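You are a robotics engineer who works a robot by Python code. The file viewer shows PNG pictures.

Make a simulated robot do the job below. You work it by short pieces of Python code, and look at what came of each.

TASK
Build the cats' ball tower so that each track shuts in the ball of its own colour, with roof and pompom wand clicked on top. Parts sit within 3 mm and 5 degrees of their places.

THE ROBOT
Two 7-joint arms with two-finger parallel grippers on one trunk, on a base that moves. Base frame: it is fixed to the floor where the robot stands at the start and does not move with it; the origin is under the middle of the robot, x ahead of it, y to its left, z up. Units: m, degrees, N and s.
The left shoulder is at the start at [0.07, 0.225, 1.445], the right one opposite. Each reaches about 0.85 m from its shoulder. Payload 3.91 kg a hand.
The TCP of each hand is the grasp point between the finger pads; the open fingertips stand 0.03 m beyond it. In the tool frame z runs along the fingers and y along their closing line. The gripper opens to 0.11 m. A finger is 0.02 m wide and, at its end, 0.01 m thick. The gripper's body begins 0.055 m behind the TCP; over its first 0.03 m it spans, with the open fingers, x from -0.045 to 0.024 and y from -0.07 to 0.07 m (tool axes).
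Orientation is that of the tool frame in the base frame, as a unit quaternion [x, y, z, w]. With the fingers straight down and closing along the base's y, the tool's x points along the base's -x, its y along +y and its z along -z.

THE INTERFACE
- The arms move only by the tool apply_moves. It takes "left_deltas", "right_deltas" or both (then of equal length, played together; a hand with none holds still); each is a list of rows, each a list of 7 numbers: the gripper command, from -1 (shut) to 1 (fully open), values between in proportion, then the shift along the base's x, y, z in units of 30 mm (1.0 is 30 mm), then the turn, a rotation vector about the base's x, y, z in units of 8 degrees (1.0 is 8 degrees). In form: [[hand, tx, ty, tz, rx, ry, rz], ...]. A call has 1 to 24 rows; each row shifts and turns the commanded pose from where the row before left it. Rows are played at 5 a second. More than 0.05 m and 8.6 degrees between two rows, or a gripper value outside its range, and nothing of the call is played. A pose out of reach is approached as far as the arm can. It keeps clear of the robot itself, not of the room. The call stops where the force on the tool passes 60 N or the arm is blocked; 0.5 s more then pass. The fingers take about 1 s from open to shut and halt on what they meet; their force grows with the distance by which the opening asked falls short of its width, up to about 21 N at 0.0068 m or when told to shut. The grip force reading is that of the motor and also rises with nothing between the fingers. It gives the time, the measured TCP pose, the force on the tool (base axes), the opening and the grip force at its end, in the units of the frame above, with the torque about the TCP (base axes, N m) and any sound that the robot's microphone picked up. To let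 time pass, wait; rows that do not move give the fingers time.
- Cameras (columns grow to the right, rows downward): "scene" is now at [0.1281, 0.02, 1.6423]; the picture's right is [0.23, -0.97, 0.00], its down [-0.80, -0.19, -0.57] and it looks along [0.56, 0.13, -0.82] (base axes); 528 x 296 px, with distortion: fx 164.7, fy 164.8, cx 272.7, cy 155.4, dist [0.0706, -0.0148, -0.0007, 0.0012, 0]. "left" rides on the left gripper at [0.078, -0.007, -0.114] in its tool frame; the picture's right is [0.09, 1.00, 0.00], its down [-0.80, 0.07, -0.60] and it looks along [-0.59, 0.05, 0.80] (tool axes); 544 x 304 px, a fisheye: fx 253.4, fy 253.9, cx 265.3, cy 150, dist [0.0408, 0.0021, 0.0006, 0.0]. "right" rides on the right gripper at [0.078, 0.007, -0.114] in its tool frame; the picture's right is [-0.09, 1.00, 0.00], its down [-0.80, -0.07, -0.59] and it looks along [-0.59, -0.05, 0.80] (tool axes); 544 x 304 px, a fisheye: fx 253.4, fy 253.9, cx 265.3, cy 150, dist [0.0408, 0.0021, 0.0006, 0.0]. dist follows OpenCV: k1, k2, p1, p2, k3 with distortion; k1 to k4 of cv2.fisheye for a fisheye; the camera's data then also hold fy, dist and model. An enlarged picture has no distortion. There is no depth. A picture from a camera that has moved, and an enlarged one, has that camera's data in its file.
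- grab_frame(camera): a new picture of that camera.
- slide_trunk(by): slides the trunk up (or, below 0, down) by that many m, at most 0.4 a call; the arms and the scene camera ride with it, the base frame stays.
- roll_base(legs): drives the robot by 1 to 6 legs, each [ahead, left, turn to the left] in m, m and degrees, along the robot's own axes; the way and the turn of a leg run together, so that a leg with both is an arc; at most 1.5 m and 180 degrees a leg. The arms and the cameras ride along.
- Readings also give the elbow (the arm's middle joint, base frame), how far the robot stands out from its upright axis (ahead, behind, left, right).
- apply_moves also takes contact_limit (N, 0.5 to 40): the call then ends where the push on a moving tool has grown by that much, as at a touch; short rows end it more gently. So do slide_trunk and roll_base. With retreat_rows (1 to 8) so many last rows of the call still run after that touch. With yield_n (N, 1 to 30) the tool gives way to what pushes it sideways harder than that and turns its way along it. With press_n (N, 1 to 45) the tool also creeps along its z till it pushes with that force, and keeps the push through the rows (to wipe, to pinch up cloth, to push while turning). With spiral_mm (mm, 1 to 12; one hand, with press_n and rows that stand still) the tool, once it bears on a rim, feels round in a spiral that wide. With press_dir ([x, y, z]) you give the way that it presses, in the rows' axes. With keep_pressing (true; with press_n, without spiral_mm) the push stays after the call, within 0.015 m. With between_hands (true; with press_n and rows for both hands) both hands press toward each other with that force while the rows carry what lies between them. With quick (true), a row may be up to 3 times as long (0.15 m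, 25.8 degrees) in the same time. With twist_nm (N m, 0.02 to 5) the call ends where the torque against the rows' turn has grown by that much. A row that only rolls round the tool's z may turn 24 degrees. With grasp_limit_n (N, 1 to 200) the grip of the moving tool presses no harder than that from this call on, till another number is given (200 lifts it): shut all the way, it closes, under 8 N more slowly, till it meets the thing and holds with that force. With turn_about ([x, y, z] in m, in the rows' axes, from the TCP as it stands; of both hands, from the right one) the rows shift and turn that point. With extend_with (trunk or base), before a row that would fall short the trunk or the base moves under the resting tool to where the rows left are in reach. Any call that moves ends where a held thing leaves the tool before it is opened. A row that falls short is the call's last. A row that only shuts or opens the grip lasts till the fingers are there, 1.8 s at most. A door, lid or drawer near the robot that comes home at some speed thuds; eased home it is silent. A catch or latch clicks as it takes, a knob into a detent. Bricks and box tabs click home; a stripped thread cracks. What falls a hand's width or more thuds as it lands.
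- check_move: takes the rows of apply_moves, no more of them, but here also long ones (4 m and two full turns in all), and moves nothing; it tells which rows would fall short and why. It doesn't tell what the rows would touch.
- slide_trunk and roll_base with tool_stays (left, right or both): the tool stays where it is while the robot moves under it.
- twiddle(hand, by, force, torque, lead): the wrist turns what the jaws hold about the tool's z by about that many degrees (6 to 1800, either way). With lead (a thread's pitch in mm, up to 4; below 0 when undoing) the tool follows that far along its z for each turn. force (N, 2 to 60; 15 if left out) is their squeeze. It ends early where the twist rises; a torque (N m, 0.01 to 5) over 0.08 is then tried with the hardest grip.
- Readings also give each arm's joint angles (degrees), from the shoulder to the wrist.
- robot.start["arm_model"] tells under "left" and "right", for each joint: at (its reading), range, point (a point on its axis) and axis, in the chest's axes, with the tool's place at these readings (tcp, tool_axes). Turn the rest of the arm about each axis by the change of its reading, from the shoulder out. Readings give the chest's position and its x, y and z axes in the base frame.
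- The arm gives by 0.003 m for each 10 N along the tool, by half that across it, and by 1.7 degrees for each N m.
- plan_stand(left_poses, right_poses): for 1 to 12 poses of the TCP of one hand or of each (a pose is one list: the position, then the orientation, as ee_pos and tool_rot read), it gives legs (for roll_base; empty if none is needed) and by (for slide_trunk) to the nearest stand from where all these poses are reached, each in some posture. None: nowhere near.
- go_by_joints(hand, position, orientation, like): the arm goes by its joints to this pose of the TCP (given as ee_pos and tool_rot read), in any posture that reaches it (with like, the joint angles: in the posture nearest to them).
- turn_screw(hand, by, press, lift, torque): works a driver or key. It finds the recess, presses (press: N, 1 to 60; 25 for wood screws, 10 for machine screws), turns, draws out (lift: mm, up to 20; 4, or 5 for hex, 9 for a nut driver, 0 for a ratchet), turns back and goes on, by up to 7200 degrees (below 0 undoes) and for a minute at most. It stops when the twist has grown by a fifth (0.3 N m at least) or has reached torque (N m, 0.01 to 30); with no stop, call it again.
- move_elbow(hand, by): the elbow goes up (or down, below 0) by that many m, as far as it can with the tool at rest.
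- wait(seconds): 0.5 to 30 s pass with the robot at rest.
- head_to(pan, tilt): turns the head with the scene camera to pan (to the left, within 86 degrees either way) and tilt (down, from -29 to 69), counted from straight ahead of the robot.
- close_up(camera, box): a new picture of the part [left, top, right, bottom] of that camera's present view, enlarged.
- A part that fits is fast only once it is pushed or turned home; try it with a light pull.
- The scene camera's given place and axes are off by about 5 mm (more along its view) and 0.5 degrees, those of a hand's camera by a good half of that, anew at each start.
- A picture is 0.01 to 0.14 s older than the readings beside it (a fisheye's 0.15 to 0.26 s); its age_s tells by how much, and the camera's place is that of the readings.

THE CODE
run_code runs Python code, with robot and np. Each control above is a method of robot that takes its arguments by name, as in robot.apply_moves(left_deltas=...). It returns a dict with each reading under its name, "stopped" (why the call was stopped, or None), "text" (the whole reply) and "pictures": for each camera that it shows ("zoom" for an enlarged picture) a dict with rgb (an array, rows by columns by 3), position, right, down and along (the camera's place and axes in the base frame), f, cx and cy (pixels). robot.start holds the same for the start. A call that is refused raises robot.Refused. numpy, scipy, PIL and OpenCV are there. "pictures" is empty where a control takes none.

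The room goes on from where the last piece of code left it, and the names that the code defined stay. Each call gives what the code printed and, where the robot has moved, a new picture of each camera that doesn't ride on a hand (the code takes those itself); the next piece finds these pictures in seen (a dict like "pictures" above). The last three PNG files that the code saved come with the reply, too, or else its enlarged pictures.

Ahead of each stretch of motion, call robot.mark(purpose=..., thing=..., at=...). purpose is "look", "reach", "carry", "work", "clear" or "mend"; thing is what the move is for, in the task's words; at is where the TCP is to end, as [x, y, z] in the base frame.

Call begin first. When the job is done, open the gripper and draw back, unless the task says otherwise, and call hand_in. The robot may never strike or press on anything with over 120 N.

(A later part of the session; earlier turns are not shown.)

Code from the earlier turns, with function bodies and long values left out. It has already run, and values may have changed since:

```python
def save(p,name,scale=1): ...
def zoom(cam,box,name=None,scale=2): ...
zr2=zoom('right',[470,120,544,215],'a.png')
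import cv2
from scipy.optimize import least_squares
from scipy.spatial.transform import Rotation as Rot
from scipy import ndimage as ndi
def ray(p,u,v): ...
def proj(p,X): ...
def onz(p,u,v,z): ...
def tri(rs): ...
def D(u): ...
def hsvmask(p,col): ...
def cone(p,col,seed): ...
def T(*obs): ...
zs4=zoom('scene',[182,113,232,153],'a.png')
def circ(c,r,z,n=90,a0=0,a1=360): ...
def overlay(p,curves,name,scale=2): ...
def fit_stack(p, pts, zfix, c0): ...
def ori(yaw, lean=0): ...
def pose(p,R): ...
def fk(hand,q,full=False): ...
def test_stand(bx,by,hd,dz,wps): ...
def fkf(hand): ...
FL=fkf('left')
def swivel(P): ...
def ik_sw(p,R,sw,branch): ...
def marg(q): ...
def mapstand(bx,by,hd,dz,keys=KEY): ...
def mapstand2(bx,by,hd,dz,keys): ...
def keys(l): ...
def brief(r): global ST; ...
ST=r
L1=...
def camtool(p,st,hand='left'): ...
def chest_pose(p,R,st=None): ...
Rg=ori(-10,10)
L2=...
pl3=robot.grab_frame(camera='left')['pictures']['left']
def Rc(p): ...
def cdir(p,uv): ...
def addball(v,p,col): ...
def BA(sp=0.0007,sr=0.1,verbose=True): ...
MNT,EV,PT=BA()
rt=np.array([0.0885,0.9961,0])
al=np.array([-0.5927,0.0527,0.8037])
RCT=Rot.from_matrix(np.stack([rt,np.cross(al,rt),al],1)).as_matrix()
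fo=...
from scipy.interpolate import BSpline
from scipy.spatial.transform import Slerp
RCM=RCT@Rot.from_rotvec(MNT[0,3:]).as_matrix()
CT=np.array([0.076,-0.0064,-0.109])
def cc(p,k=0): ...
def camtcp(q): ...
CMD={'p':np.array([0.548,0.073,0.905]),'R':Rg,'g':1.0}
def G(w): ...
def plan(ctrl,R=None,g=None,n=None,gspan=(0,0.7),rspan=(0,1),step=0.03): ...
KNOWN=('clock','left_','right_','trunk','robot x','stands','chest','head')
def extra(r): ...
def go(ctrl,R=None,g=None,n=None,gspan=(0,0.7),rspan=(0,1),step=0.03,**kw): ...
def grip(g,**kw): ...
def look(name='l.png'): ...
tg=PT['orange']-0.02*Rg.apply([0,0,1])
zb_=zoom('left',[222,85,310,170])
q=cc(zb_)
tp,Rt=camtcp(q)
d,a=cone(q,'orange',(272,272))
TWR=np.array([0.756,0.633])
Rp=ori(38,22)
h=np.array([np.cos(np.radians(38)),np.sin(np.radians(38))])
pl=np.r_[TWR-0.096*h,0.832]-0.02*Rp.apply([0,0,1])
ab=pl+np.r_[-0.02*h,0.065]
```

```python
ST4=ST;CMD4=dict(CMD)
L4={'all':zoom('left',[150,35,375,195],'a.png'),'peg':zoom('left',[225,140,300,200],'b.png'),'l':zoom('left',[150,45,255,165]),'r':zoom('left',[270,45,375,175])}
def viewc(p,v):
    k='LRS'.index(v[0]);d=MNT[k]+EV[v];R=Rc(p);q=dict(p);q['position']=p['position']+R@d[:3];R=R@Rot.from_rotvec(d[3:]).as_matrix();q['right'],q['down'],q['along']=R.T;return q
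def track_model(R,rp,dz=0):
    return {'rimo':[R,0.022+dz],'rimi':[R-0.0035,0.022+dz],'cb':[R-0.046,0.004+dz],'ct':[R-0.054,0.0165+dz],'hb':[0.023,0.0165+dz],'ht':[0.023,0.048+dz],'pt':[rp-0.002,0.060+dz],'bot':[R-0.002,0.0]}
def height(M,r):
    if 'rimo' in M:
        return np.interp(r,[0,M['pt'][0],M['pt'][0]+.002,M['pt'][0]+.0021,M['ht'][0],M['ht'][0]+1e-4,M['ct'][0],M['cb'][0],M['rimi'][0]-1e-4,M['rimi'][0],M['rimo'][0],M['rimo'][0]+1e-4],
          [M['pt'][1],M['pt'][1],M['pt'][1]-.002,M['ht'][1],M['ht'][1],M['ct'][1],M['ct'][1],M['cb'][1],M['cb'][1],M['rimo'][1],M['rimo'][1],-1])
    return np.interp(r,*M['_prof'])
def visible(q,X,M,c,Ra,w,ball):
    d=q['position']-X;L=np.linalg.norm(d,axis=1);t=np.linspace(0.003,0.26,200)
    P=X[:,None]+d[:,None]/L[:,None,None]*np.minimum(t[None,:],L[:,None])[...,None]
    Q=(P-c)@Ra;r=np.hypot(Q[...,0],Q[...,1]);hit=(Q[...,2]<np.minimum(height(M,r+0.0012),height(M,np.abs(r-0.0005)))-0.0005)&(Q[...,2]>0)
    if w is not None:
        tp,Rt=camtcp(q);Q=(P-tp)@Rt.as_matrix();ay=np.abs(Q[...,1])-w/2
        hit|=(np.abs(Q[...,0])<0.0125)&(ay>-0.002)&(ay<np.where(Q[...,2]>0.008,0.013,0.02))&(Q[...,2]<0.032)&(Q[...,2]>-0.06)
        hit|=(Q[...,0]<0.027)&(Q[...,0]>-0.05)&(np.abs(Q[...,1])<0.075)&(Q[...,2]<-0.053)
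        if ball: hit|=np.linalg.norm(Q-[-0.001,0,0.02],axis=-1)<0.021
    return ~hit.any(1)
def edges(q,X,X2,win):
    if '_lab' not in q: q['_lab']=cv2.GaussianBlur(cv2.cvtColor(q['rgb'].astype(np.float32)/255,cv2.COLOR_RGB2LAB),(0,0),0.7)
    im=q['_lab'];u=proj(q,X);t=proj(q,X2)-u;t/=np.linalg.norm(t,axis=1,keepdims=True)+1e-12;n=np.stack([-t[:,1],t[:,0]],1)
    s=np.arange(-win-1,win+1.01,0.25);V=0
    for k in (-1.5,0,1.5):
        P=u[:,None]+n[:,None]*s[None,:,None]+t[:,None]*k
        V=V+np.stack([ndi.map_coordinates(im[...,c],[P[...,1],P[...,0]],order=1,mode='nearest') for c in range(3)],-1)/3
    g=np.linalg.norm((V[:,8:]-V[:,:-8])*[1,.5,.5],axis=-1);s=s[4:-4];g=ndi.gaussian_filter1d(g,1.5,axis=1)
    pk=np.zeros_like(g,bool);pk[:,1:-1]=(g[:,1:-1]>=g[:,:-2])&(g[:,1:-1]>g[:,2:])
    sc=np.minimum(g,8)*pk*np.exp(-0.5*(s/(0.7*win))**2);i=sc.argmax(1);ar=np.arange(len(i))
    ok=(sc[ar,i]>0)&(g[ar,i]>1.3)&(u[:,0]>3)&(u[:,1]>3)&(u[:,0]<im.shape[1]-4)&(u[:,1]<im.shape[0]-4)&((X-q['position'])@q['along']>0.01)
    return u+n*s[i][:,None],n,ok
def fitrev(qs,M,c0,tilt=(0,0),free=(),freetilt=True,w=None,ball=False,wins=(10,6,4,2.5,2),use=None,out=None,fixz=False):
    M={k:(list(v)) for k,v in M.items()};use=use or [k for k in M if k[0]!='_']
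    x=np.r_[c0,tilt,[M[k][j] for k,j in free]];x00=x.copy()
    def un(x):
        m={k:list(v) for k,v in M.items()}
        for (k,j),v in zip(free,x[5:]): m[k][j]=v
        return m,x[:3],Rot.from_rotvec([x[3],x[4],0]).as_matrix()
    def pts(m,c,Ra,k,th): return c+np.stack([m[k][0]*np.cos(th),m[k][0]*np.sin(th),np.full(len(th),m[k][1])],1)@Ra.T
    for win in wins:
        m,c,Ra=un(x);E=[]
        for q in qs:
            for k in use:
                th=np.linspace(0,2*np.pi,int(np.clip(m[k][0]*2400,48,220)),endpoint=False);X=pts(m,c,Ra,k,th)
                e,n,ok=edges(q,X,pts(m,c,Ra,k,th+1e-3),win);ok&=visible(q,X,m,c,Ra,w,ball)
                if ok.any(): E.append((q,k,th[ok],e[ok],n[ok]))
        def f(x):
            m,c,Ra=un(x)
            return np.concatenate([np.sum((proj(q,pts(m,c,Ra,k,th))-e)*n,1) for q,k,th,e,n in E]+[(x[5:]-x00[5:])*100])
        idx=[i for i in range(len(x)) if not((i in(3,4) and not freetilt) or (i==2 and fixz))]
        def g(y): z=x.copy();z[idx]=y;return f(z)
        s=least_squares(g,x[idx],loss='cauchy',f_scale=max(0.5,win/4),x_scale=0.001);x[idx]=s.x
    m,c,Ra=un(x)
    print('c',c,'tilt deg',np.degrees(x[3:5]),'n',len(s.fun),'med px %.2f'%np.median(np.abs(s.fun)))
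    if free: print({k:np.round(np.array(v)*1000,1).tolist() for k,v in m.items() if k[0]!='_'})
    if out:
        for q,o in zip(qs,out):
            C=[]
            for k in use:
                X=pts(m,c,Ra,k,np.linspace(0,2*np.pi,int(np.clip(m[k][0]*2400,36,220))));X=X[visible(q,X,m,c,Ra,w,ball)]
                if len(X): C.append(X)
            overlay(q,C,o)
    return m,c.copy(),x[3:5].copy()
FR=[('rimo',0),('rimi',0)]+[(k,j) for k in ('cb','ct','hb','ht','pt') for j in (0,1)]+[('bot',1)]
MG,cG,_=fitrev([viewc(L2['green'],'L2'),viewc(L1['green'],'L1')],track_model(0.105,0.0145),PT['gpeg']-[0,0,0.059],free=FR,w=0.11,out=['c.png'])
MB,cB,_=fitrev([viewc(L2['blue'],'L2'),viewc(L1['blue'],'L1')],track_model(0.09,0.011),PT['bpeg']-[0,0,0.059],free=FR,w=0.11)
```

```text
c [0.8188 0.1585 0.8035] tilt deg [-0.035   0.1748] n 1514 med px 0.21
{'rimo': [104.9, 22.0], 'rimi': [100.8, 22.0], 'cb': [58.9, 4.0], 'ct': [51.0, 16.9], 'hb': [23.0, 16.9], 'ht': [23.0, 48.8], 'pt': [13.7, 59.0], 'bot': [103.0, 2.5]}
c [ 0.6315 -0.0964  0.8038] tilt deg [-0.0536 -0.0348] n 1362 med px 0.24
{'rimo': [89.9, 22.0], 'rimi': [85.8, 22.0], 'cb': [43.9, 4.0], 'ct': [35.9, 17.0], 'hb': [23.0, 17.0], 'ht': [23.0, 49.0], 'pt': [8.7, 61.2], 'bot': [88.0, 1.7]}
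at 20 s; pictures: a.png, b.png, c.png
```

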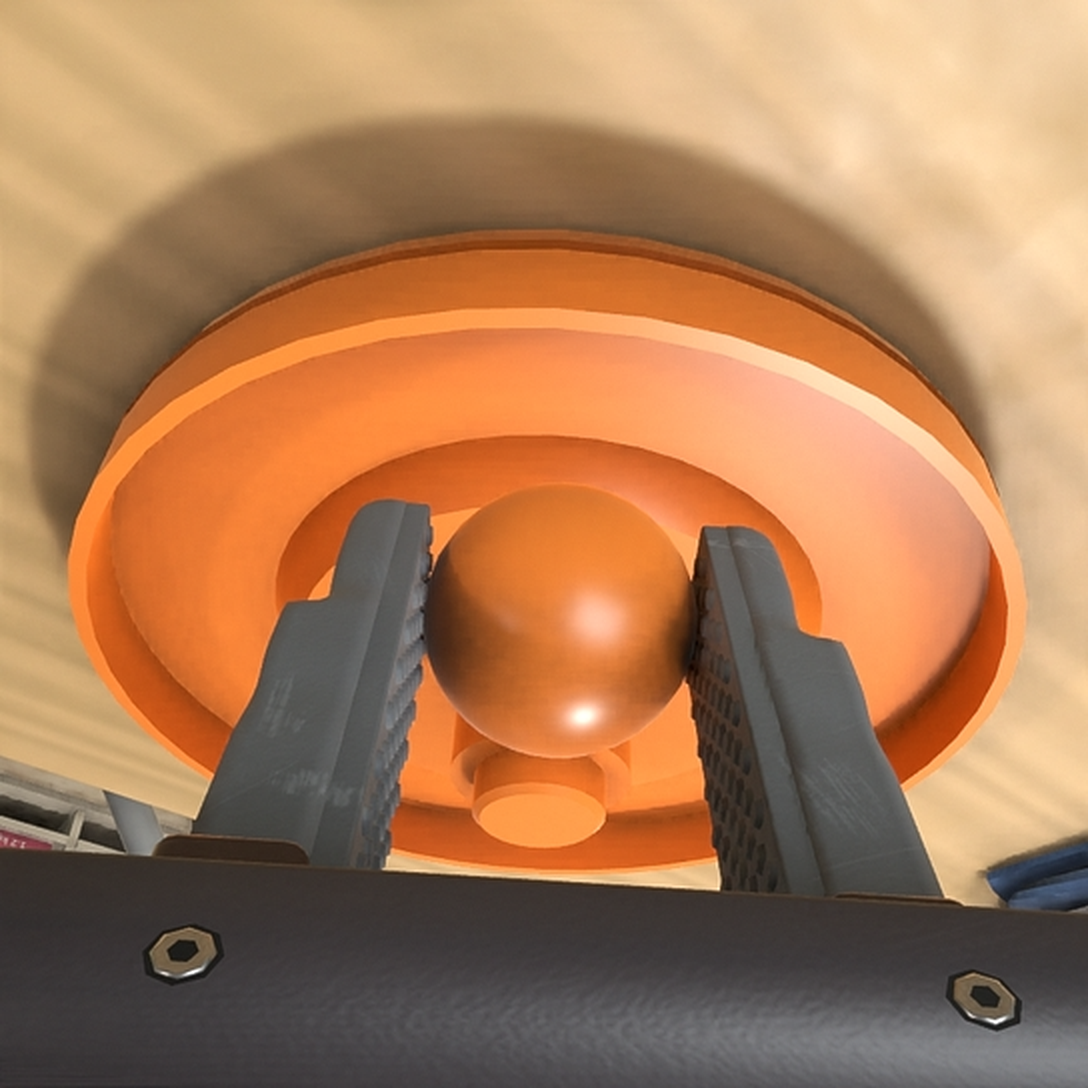

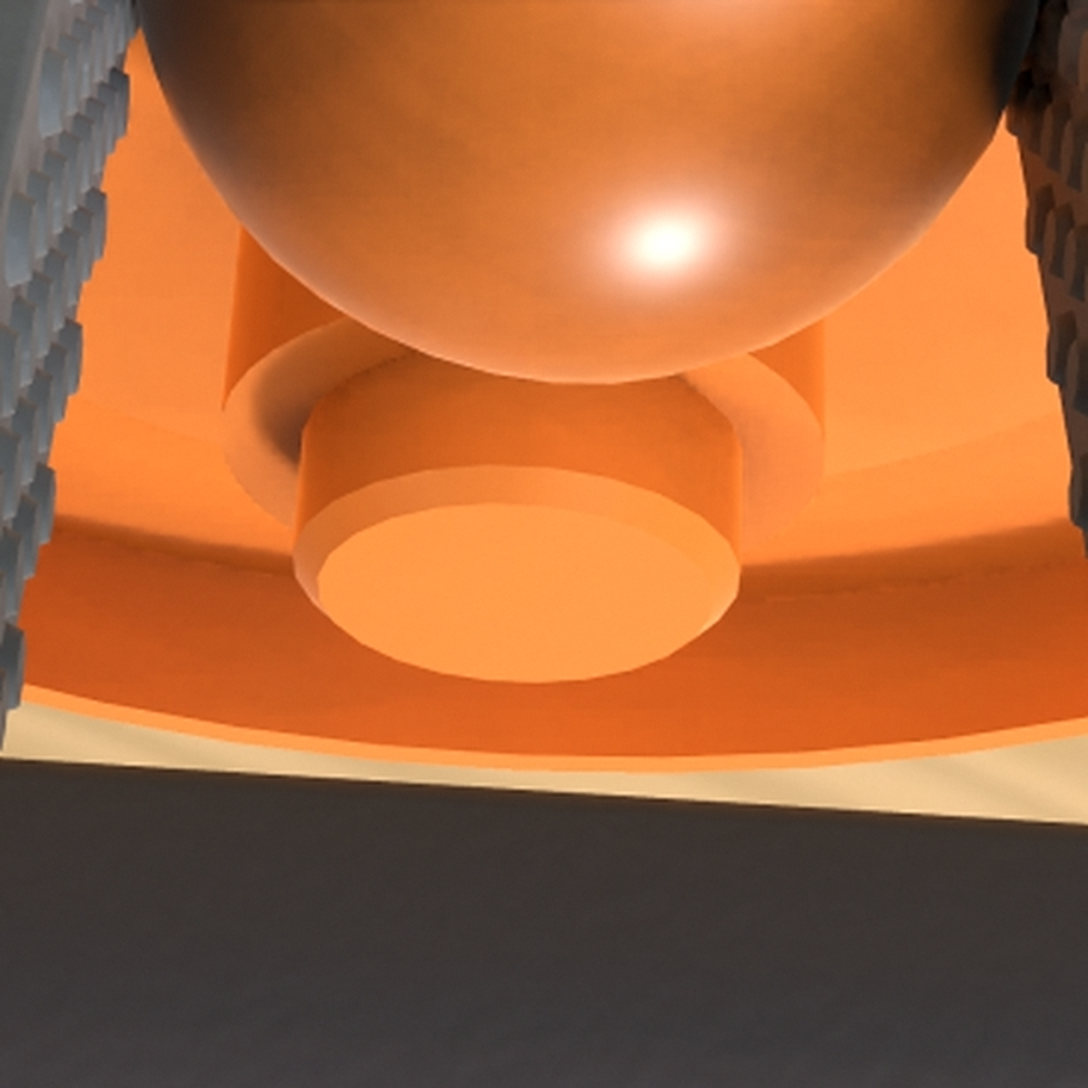

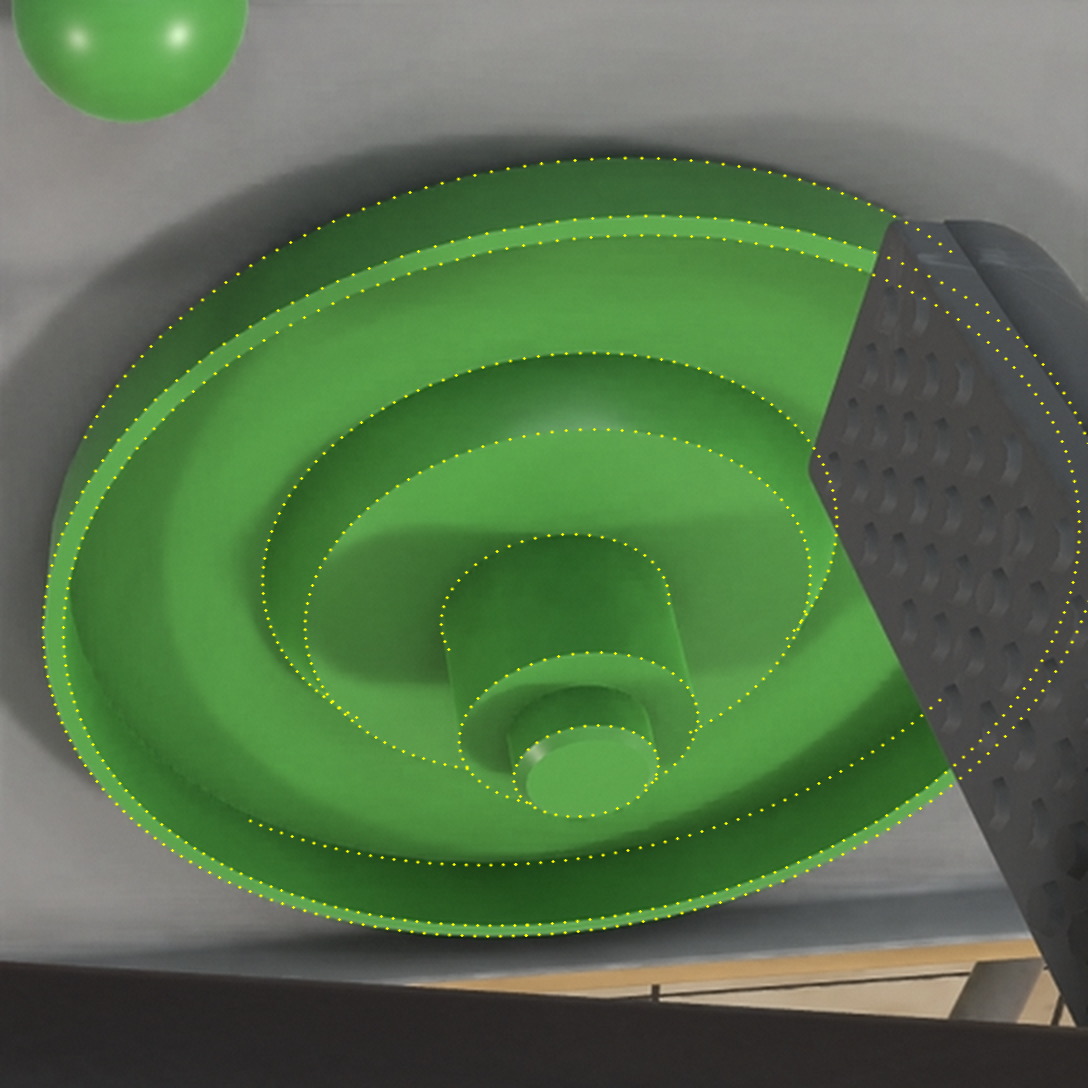

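```python
def track_model(R,rp):
    return {'rimo':[R-0.0001,0.022],'rimi':[R-0.0042,0.022],'cb':[R-0.0461,0.004],'ct':[R-0.054,0.017],'hb':[0.023,0.017],'ht':[0.023,0.049],'pc':[rp,0.059],'pt':[rp-0.002,0.061]}
_vis0=visible
def visible(q,X,M,c,Ra,w,ball):
    ok=_vis0(q,X,M,c,Ra,None,False)
    if w is not None:
        d=X-q['position'];L=np.linalg.norm(d,axis=1);t=np.linspace(0.04,0.2,160)
        P=q['position']+d[:,None]/L[:,None,None]*np.minimum(t[None,:],L[:,None])[...,None]
        tp,Rt=camtcp(q);Q=(P-tp)@Rt.as_matrix();ay=np.abs(Q[...,1])-w/2
        hit=(np.abs(Q[...,0])<0.012)&(ay>-0.0015)&(ay<np.where(Q[...,2]>0.008,0.013,0.02))&(Q[...,2]<0.032)&(Q[...,2]>-0.06)
        hit|=(Q[...,0]<0.027)&(Q[...,0]>-0.05)&(np.abs(Q[...,1])<0.075)&(Q[...,2]<-0.053)
        if ball: hit|=np.linalg.norm(Q-[-0.001,0,0.02],axis=-1)<0.021
        ok&=~hit.any(1)
    return ok
MO=track_model(0.12,0.0167);MG=track_model(0.105,0.0137);MB=track_model(0.09,0.0107)
qs=[cc(L4[k]) for k in ('all','peg','l','r')]
c0=onz(qs[0],*D((542,822)),0.869)-[0,0,0.061];print(c0)
_,c1,t1=fitrev(qs[:1],MO,c0,w=0.037,ball=True,use=['rimo','cb','pt'])
_,cO,tO=fitrev(qs,MO,c1,t1,w=0.037,ball=True,out=['a.png','b.png'],wins=(6,4,3,2))
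tp,Rt=camtcp(qs[0]);print('camtcp',tp,'cmd',CMD['p'],'read',ST['left_ee_pos'],(Rt*CMD['R'].inv()).as_rotvec(degrees=True))
def intool(q,c,t):
    tp,Rt=camtcp(q);return Rt.inv().apply(c-tp),Rt.inv().apply(Rot.from_rotvec([t[0],t[1],0]).apply([0,0,1]))
ct,at=intool(qs[0],cO,tO);print('by cmd',CMD['p']+CMD['R'].apply(ct),CMD['R'].apply(at))
```

```text
[0.7577 0.6417 0.808 ]
c [0.7583 0.6409 0.8079] tilt deg [-0.0431  0.0925] n 209 med px 0.01
c [0.7583 0.641  0.808 ] tilt deg [-0.0191  0.0931] n 820 med px 0.24
camtcp [0.6577 0.5596 0.9162] cmd [0.6587 0.557  0.9155] read [0.6569, 0.5585, 0.9148] [-0.2214  0.1467 -0.2516]
by cmd [0.7591 0.6392 0.808 ] [-0.0009 -0.0035  1.    ]
at 20 s; pictures: a.png, b.png
```

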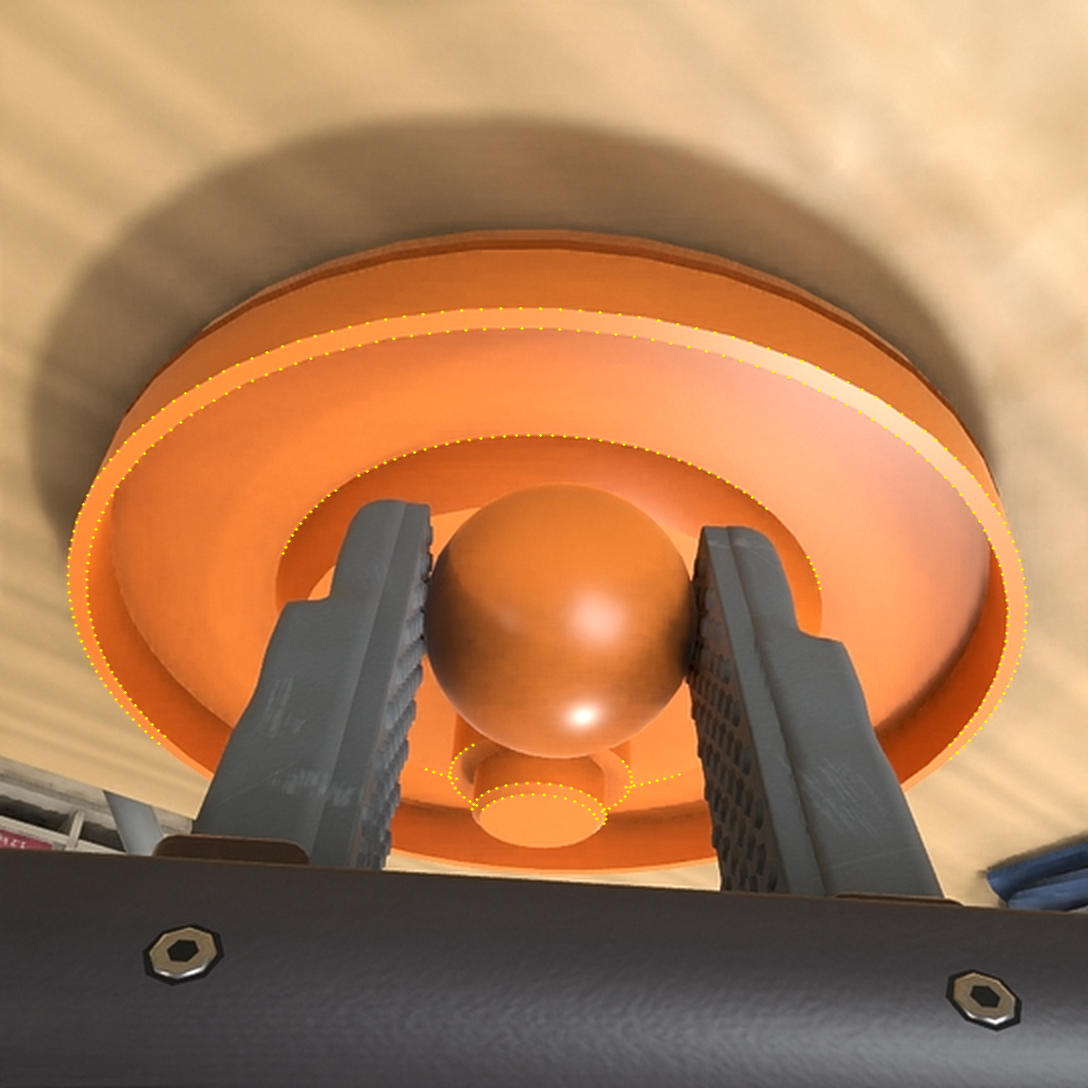

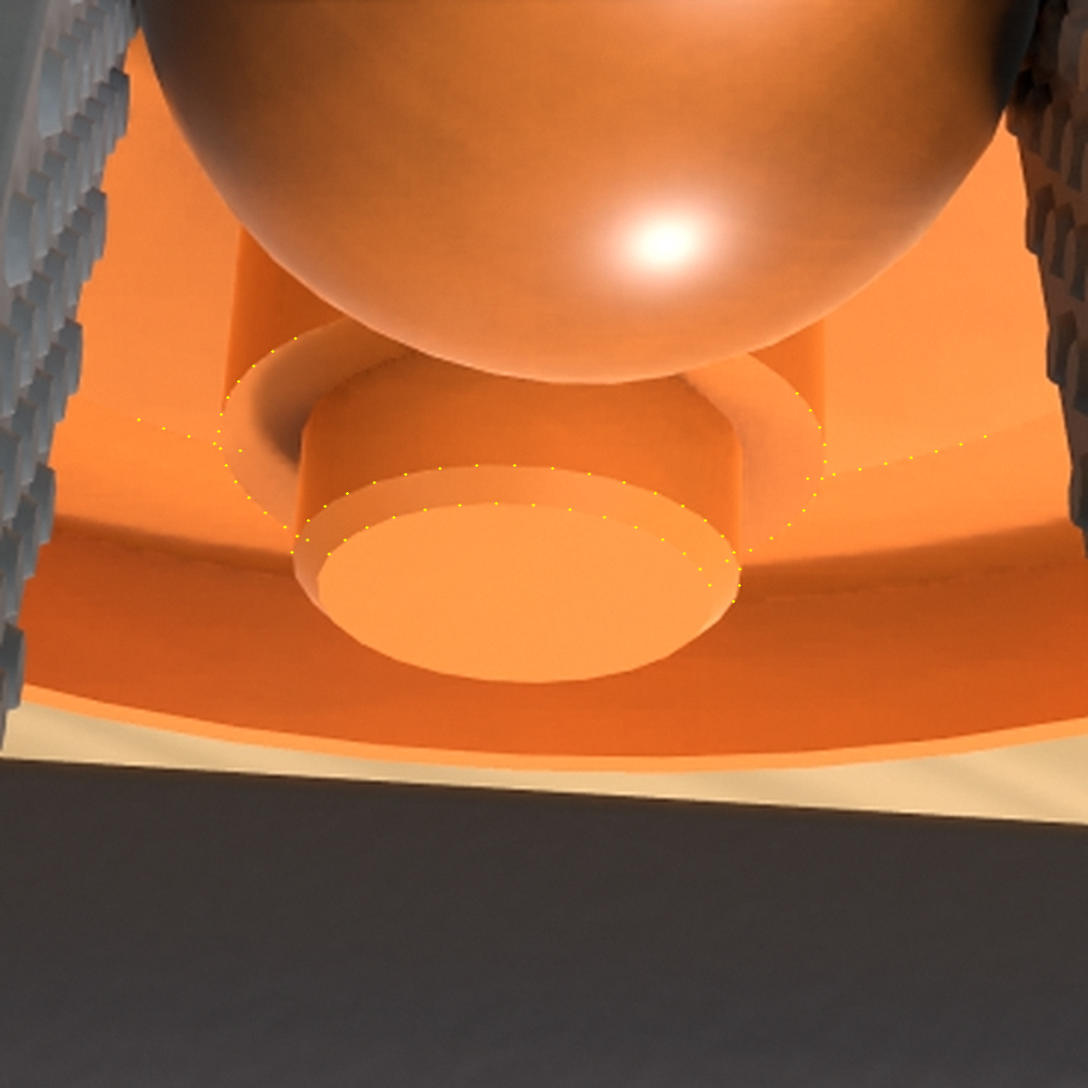

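```python
TC=CMD['p']+CMD['R'].apply(ct);TCS=[TC.copy()]
pl=np.r_[TC[:2]-0.091*h,TC[2]+0.0238]-Rp.apply([-0.0015,0,0.0206]);print(pl)
robot.mark(purpose='carry',thing='orange ball',at=pl.tolist())
go([pl+[0,0,0.03],pl],n=7)
robot.mark(purpose='clear',thing='orange ball',at=(pl+[0,0,0.06]).tolist())
grip(G(0.05))
p=look()
def meas(M,c0,boxes,w,ball=False,out=None,t0=(0,0),**kw):
    qs=[cc(zoom('left',b)) for b in boxes]
    tp,Rt=camtcp(qs[0]);c0=tp+Rt.apply(CMD['R'].inv().apply(np.array(c0)-CMD['p']))
    _,c1,t1=fitrev(qs[:1],M,c0,t0,w=w,ball=ball,**kw)
    if len(qs)>1: _,c1,t1=fitrev(qs,M,c1,t1,w=w,ball=ball,out=out,wins=(6,4,3,2),**kw)
    ct,at=intool(qs[0],c1,t1);c=CMD['p']+CMD['R'].apply(ct);a=CMD['R'].apply(at)
    print('camtcp-cmd',np.round((tp-CMD['p'])*1000,1),'in tool',ct,at,'\nby cmd',c,'axis',a);return c,a,ct,at
m=meas(MO,TC,[[100,60,430,190],[100,80,230,185],[300,80,430,190]],0.05,True,['a.png'])
```

```text
[0.6802 0.5776 0.8503]
t 21.5 stopped None pos [0.6805, 0.5779, 0.85] F [0.2, 0.5, 0.9] T [-0.03, -0.02, 0.02] w 0.0368 ff 10.1 q [12.4, 9.7, 93.7, 91.0, 34.0, -75.7, -47.8]
  >> left joints allow a turn about the tool's z of: [280.0, -340.0]
  read-cmd mm [ 0.3  0.3 -0.3] deg [-0.21 -0.   -0.24]
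t 22.2 stopped None pos [0.6809, 0.5783, 0.8499] F [-0.7, 0.9, 0.0] T [-0.02, 0.02, -0.02] w 0.0507 ff 0.0 q [12.2, 9.8, 93.4, 90.8, 34.5, -75.7, -47.4]
  >> left joints allow a turn about the tool's z of: [280.0, -340.0]
c [0.7583 0.6436 0.806 ] tilt deg [-0.7804 -0.2285] n 134 med px 0.37
c [0.759  0.6441 0.8074] tilt deg [ 0.3074 -1.3992] n 250 med px 0.35
camtcp-cmd [-1.7  3.9  1.3] in tool [-0.0784 -0.0005  0.0788] [-0.3491  0.0086 -0.9371] 
by cmd [0.7611 0.6401 0.8066] axis [-0.0269 -0.0101  0.9996]
at 22 s; pictures: scene, l.png, a.png
```

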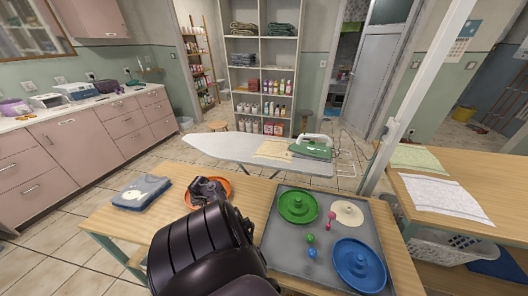

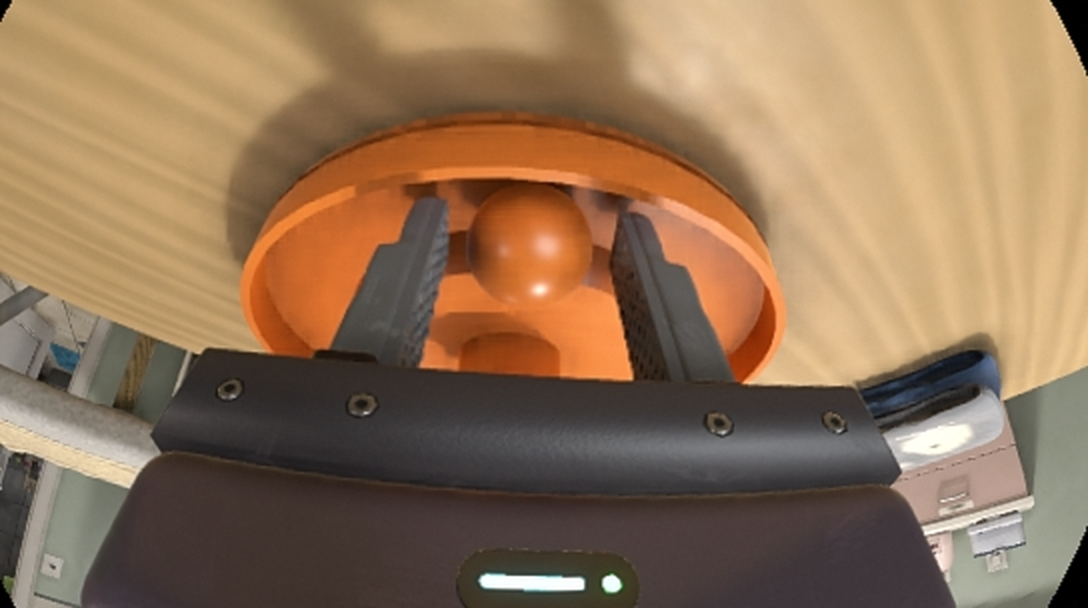

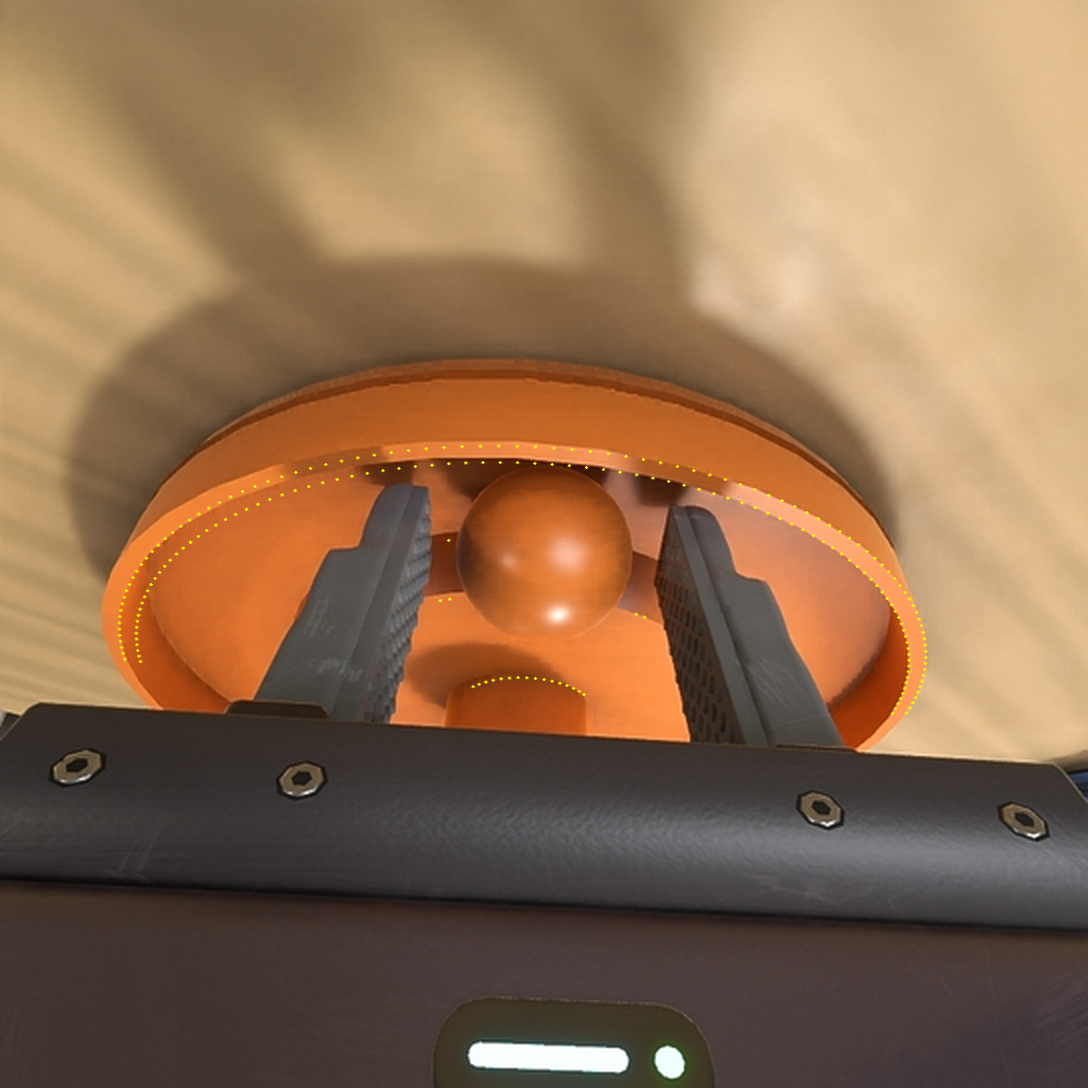

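```python
import io,contextlib
def score(qs,M,c,t,w,ball):
    Ra=Rot.from_rotvec([t[0],t[1],0]).as_matrix();good=tot=0
    for q in qs:
        for k in M:
            if k[0]=='_': continue
            th=np.linspace(0,2*np.pi,int(np.clip(M[k][0]*2400,48,220)),endpoint=False)
            f=lambda th:c+np.stack([M[k][0]*np.cos(th),M[k][0]*np.sin(th),np.full(len(th),M[k][1])],1)@Ra.T
            X=f(th);e,n,ok=edges(q,X,f(th+1e-3),2.5);u=proj(q,X)
            v=visible(q,X,M,c,Ra,w,ball)&(u>3).all(1)&(u[:,0]<q['rgb'].shape[1]-4)&(u[:,1]<q['rgb'].shape[0]-4)
            good+=np.sum(v&ok&(np.linalg.norm(e-u,axis=1)<0.9));tot+=v.sum()
    return good/max(tot,1)
LOG=[]
def meas(M,c0,boxes,w,ball=False,out=None,t0=(0,0),spread=0.003,**kw):
    qs=[cc(zoom('left',b)) for b in boxes];tp,Rt=camtcp(qs[0]);best=(-1,)
    with contextlib.redirect_stdout(io.StringIO()):
        for d in np.r_[np.zeros((1,3)),np.eye(3),-np.eye(3)]*spread:
            try: _,c1,t1=fitrev(qs[:1],M,np.array(c0)+d,t0,w=w,ball=ball,wins=(7,4,2.5),**kw)
            except Exception: continue
            s=score(qs[:1],M,c1,t1,w,ball)
            if s>best[0]: best=(s,c1,t1)
            if s>0.85: break
    _,c1,t1=fitrev(qs,M,best[1],best[2],w=w,ball=ball,out=out,wins=(4,3,2),**kw)
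    ct,at=intool(qs[0],c1,t1);c=CMD['p']+CMD['R'].apply(ct);a=CMD['R'].apply(at)
    Rr=Rot.from_quat(ST['left_tool_rot'])
    print('score %.2f'%score(qs,M,c1,t1,w,ball),'camtcp-cmd',np.round((tp-CMD['p'])*1000,1),np.round((Rt*CMD['R'].inv()).as_rotvec(degrees=True),2),'\nin tool',ct,at,'\nby cmd',c,'axis',a,'by read',ST['left_ee_pos']+Rr.apply(ct))
    o=dict(cam=c1,tilt=t1,cmd=c,ax=a,ct=ct,at=at,qs=qs,CMD=dict(CMD),ST=ST);LOG.append(o);return o
m=meas(MO,cO,[[100,60,430,190],[100,80,230,185],[300,80,430,190]],0.05,True,['a.png'])
print('earlier by read',ST4['left_ee_pos']+Rot.from_quat(ST4['left_tool_rot']).apply(ct))
```

```text
c [0.7571 0.6395 0.8077] tilt deg [-0.1933 -0.0132] n 378 med px 0.25
score 0.95 camtcp-cmd [-1.7  3.9  1.3] [-0.28  0.14  0.26] 
in tool [-0.0745 -0.0029  0.0769] [-0.3718  0.0004 -0.9283] 
by cmd [0.7592 0.6355 0.8069] axis [-0.0026 -0.0015  1.    ] by read [0.7595 0.6364 0.806 ]
earlier by read [0.7577 0.6399 0.8069]
at 22 s; pictures: a.png
```

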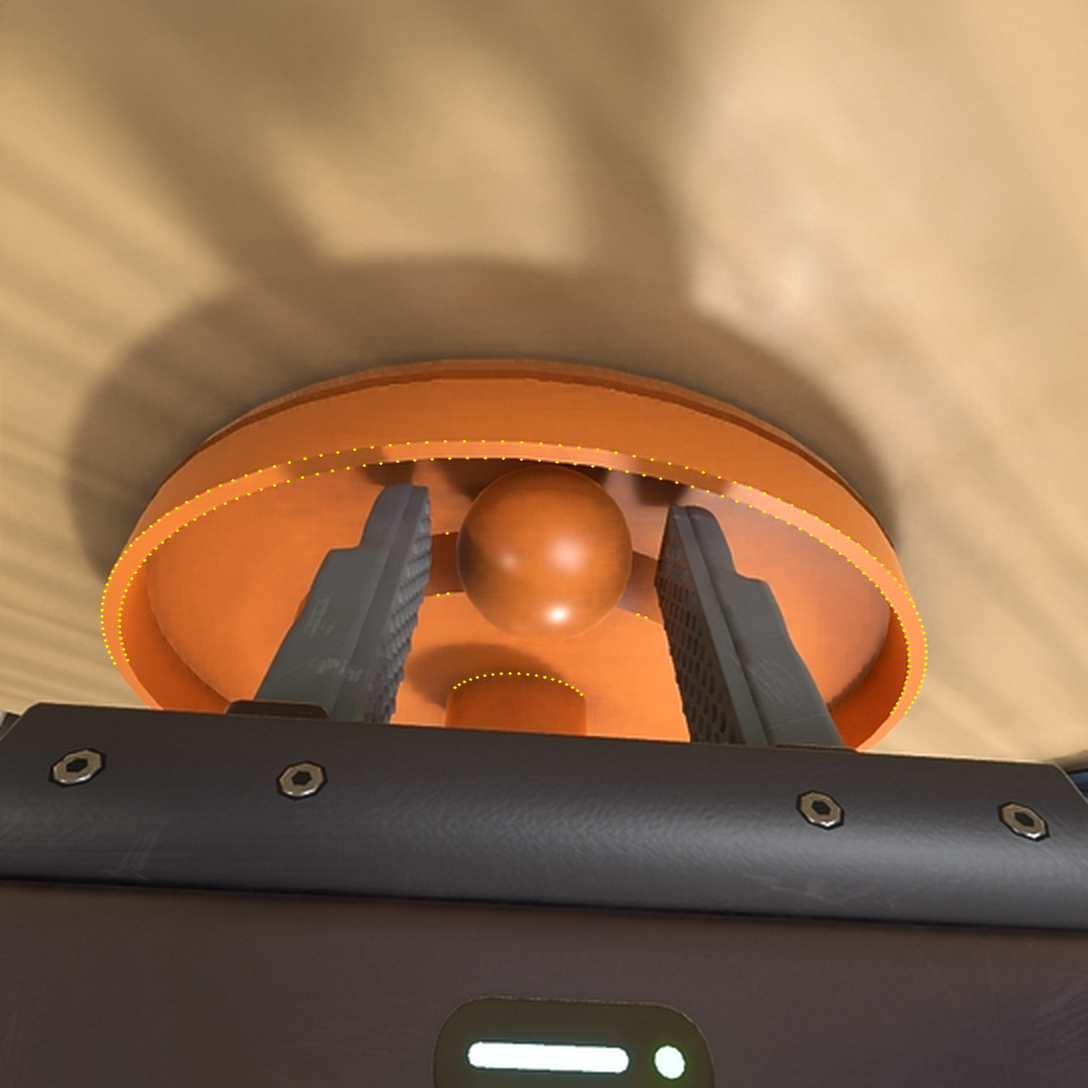

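```python
TC=np.array([0.7585,0.6380,0.8075])
Rg=ori(-10,12)
def hubgrasp(c,R,zmid=0.035,zlow=0.0195):
    z=R.apply([0,0,1]);cs=-z[2];sn=np.sqrt(1-cs*cs);zt=zlow+0.01*sn+0.03*cs
    return np.array(c)+[0,0,zmid]-z*(zt-zmid)/cs
tg=hubgrasp(cG,Rg);print(tg)
robot.mark(purpose='reach',thing='green track',at=tg.tolist())
go([CMD['p']+[-0.005,-0.005,0.075],[0.74,0.38,0.93],tg+[-0.006,0,0.055]],R=Rg,g=G(0.075),gspan=(0.2,0.7),rspan=(0.1,1))
p=look()
m=meas(MG,cG,[[100,5,430,190],[200,70,330,185]],0.075,False,['a.png'])
```

```text
[0.8154 0.1591 0.8544]
Traceback (most recent call last):
  File "code28", line 9, in <module>
    go([CMD['p']+[-0.005,-0.005,0.075],[0.74,0.38,0.93],tg+[-0.006,0,0.055]],R=Rg,g=G(0.075),gspan=(0.2,0.7),rspan=(0.1,1))
    ~~^^^^^^^^^^^^^^^^^^^^^^^^^^^^^^^^^^^^^^^^^^^^^^^^^^^^^^^^^^^^^^^^^^^^^^^^^^^^^^^^^^^^^^^^^^^^^^^^^^^^^^^^^^^^^^^^^^^^^
  File "code22", line 32, in go
    if 'would fall short' in c: raise RuntimeError(c)
                                ^^^^^^^^^^^^^^^^^^^^^
RuntimeError: left hand would fall short: row 10, 11, 12, 13, 14, 15, 16, 17, 18 (row 10: the arm would meet the robot's body; short by 0.031 m and 4.0 degrees; another posture of the arm reaches the last pose; with extend_with the robot looks for a place from which the rows are in reach)
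at 22 s; pictures: scene
```

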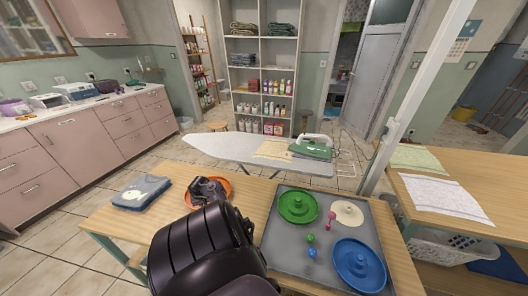

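```python
print(ST['left_elbow'],swivel(FL(ST['left_joint angles'])[2]))
for mid in ([0.74,0.38,0.93],[0.82,0.45,0.92],[0.86,0.45,0.92],[0.68,0.36,0.92]):
  for yaw in (-25,-10,10):
    for rs in ((0.1,1),(0.1,0.6)):
        rows=plan([CMD['p']+[-0.005,-0.005,0.075],mid,tg+[-0.006,0,0.055]],R=ori(yaw,12),g=G(0.075),gspan=(0.2,0.7),rspan=rs)[0]
        print(mid,yaw,rs,len(rows),robot.check_move(left_deltas=rows)['text'][:150])
```

```text
[0.4276, 0.2442, 1.0023] -163.96594481249605
[0.74, 0.38, 0.93] -25 (0.1, 1) 19 every row is in reach
[0.74, 0.38, 0.93] -25 (0.1, 0.6) 24 every row is in reach
[0.74, 0.38, 0.93] -10 (0.1, 1) 19 left hand would fall short: row 10, 11, 12, 13, 14, 15, 16, 17, 18 (row 10: the arm would meet the robot's body; short by 0.031 m and 4.0 degrees; ano
[0.74, 0.38, 0.93] -10 (0.1, 0.6) 20 left hand would fall short: row 16, 17, 18, 19, 20 (row 16: the arm would meet the robot's body; short by 0.019 m and 0.0 degrees; another posture of 
[0.74, 0.38, 0.93] 10 (0.1, 1) 19 every row is in reach
[0.74, 0.38, 0.93] 10 (0.1, 0.6) 19 left hand would fall short: row 8, 9, 10, 11, 12, 13, 14, 15, 16, 17, 18, 19 (row 8: the arm would meet the robot's body; short by 0.02 m and 3.0 degr
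[0.82, 0.45, 0.92] -25 (0.1, 1) 19 every row is in reach
[0.82, 0.45, 0.92] -25 (0.1, 0.6) 24 every row is in reach
[0.82, 0.45, 0.92] -10 (0.1, 1) 19 left hand would fall short: row 17, 18, 19 (row 17: the arm would meet the robot's body; short by 0.017 m and 2.0 degrees; another posture of the arm 
[0.82, 0.45, 0.92] -10 (0.1, 0.6) 20 left hand would fall short: row 20 (row 20: the arm would meet the robot's body; short by 0.004 m and 0.0 degrees; another posture of the arm reaches 
[0.82, 0.45, 0.92] 10 (0.1, 1) 19 every row is in reach
[0.82, 0.45, 0.92] 10 (0.1, 0.6) 19 left hand would fall short: row 12, 13, 14, 15, 16, 17, 18, 19 (row 12: the arm would meet the robot's body; short by 0.033 m and 0.0 degrees; another
[0.86, 0.45, 0.92] -25 (0.1, 1) 20 every row is in reach
[0.86, 0.45, 0.92] -25 (0.1, 0.6) 24 every row is in reach
[0.86, 0.45, 0.92] -10 (0.1, 1) 20 every row is in reach
[0.86, 0.45, 0.92] -10 (0.1, 0.6) 20 left hand would fall short: row 19 (row 19: the arm would meet the robot's body; short by 0.012 m and 0.0 degrees; another posture of the arm reaches 
[0.86, 0.45, 0.92] 10 (0.1, 1) 20 every row is in reach
[0.86, 0.45, 0.92] 10 (0.1, 0.6) 20 left hand would fall short: row 14, 15, 16, 17, 18, 19, 20 (row 14: the arm would meet the robot's body; short by 0.033 m and 0.0 degrees; another pos
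[0.68, 0.36, 0.92] -25 (0.1, 1) 19 every row is in reach
[0.68, 0.36, 0.92] -25 (0.1, 0.6) 24 every row is in reach
[0.68, 0.36, 0.92] -10 (0.1, 1) 19 left hand would fall short: row 10, 11, 12, 13, 14, 15, 16, 17, 18, 19 (row 10: the arm would meet the robot's body; short by 0.022 m and 2.0 degrees;
[0.68, 0.36, 0.92] -10 (0.1, 0.6) 20 left hand would fall short: row 15, 16, 17, 18, 19, 20 (row 15: the arm would meet the robot's body; short by 0.032 m and 0.0 degrees; another posture
[0.68, 0.36, 0.92] 10 (0.1, 1) 19 every row is in reach
[0.68, 0.36, 0.92] 10 (0.1, 0.6) 19 left hand would fall short: row 8, 9, 10, 11, 12, 13, 14, 15, 16, 17, 18, 19 (row 8: the arm would meet the robot's body; short by 0.017 m and 2.0 deg
at 22 s; pictures: scene
```

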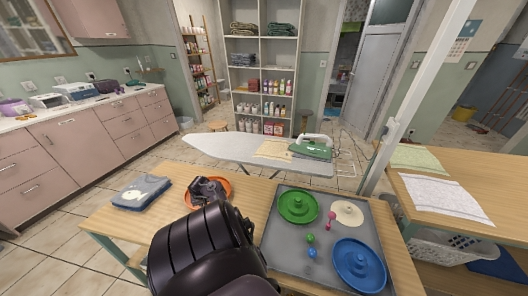

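```python
Rg=ori(-25,12);tg=hubgrasp(cG,Rg);print(tg)
robot.mark(purpose='reach',thing='green track',at=tg.tolist())
go([CMD['p']+[-0.005,-0.005,0.075],[0.79,0.42,0.925],tg+[-0.005,0.002,0.055]],R=Rg,g=G(0.075),gspan=(0.2,0.7),rspan=(0.1,1))
print(ST['left_elbow'],swivel(FL(ST['left_joint angles'])[2]))
p=look()
m=meas(MG,cG,[[100,5,430,190],[200,70,330,185]],0.075,False,['a.png'])
```

```text
[0.8157 0.1599 0.8544]
t 26.6 stopped None pos [0.8121, 0.1626, 0.9087] F [0.6, -0.4, 1.1] T [-0.03, 0.04, 0.04] w 0.0737 ff 0.1 q [12.7, 9.1, 31.9, 93.4, 26.5, -97.9, -38.6]
  >> left joints allow a turn about the tool's z of: [210.0, -10.0]
  read-cmd mm [ 1.4  0.7 -0.7] deg [ 0.1   0.1  -0.08]
[0.4356, 0.2215, 1.0044] 179.0685811451885
c [0.8197 0.1567 0.8041] tilt deg [-0.0793  0.1434] n 1074 med px 0.24
score 0.90 camtcp-cmd [1.6 2.1 1. ] [ 0.06  0.14 -0.27] 
in tool [ 0.0121 -0.0034  0.1061] [-0.2069  0.0022 -0.9784] 
by cmd [0.8185 0.1545 0.8032] axis [-0.      0.0024  1.    ] by read [0.8197 0.1554 0.8024]
at 27 s; pictures: scene, l.png, a.png
```

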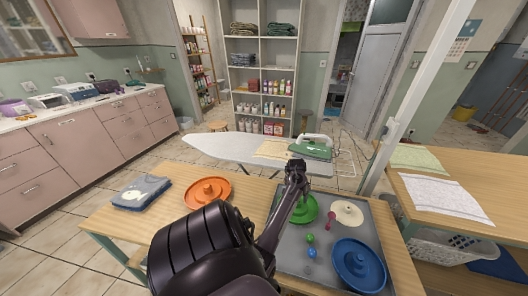

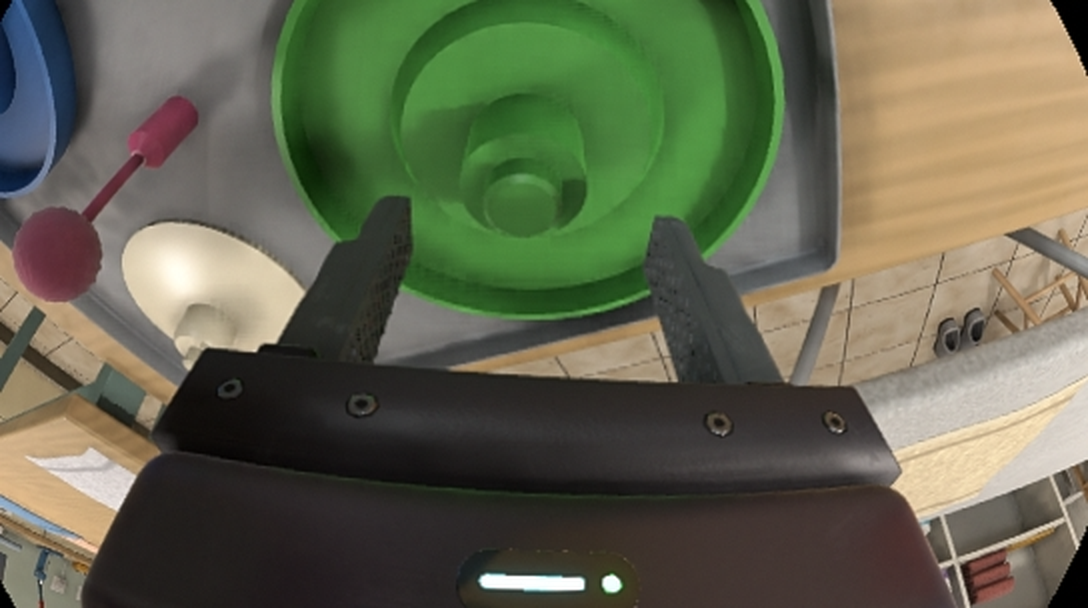

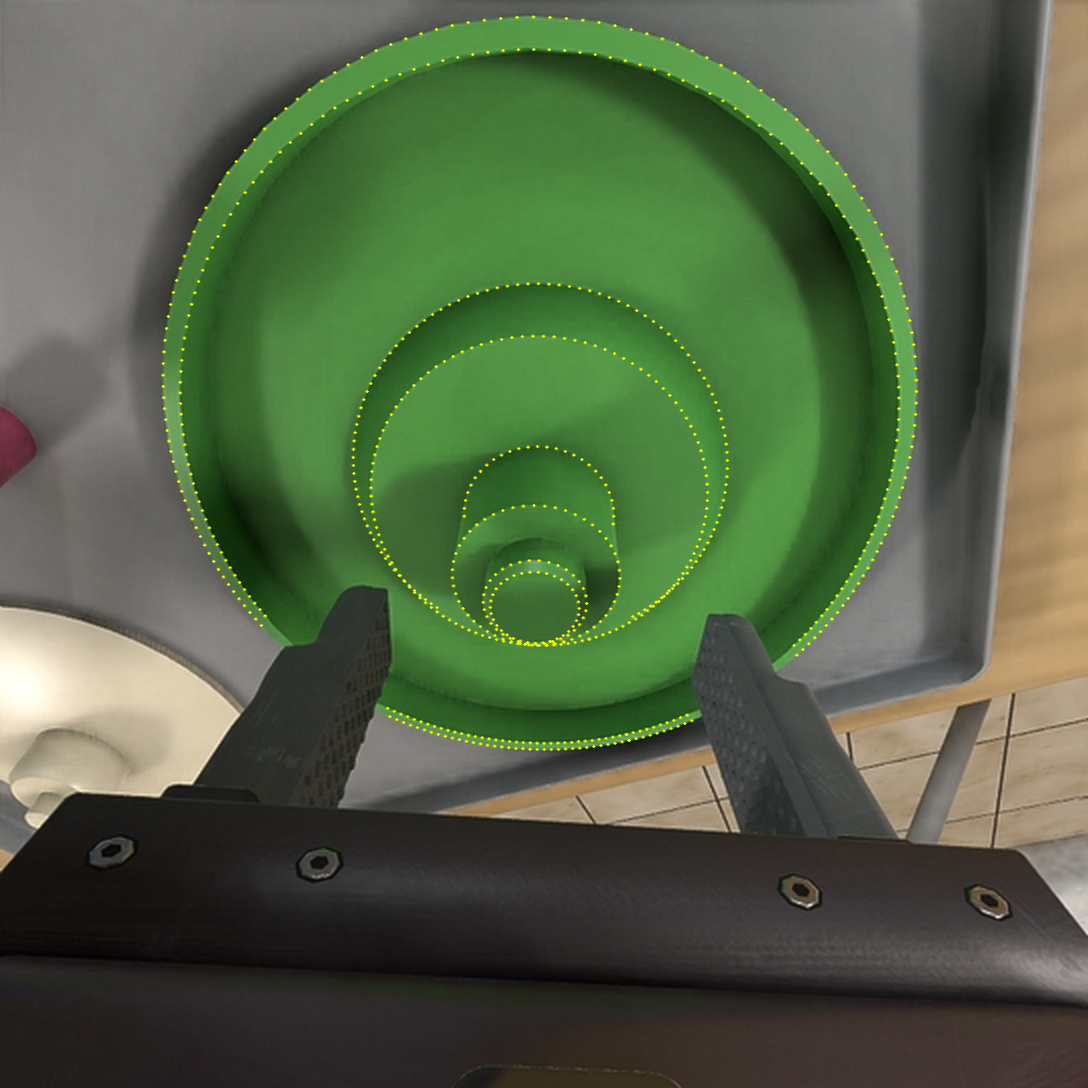

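```python
SO=zoom('scene',[178,170,238,216],'b.png')
W5=zoom('left',[0,40,105,155]);RF5=zoom('left',[55,100,160,190])
tg=hubgrasp(m['cmd']+[0,0.0007,0],Rg);print(tg)
robot.mark(purpose='reach',thing='green track',at=tg.tolist())
go([tg],g=G(0.064),n=6)
grip(-1,grasp_limit_n=200)
p=look()
mg=meas(MG,m['cam'],[[70,5,460,190],[70,5,230,175],[300,5,460,185],[200,50,330,185]],0.045,False,['a.png'])
```

```text
[0.8154 0.1566 0.8541]
t 28.1 stopped None pos [0.8151, 0.1572, 0.8534] F [0.3, -0.3, 0.5] T [-0.01, 0.02, -0.02] w 0.0635 ff 0.1 q [13.8, 5.3, 34.8, 86.2, 24.8, -88.5, -40.2]
  >> left joints allow a turn about the tool's z of: [270.0, -340.0]
  read-cmd mm [-0.3  0.6 -0.7] deg [ 0.21 -0.05 -0.31]
t 29.5 stopped None pos [0.8153, 0.1575, 0.853] F [0.7, -0.1, -0.1] T [0.11, -0.12, -0.03] w 0.0454 ff 20.6 q [13.9, 5.3, 35.0, 86.0, 24.7, -88.6, -40.3]
  >> left joints allow a turn about the tool's z of: [270.0, -340.0]
c [0.8186 0.1575 0.8042] tilt deg [-0.023   0.1534] n 997 med px 0.25
score 0.92 camtcp-cmd [-0.2  2.7  1.2] [ 0.18  0.06 -0.31] 
in tool [ 0.0067 -0.0004  0.0508] [-0.2079  0.0039 -0.9781] 
by cmd [0.8189 0.1546 0.803 ] axis [0.0017 0.0036 1.    ] by read [0.8187 0.1556 0.8019]
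at 30 s; pictures: scene, b.png, l.png, a.png
```

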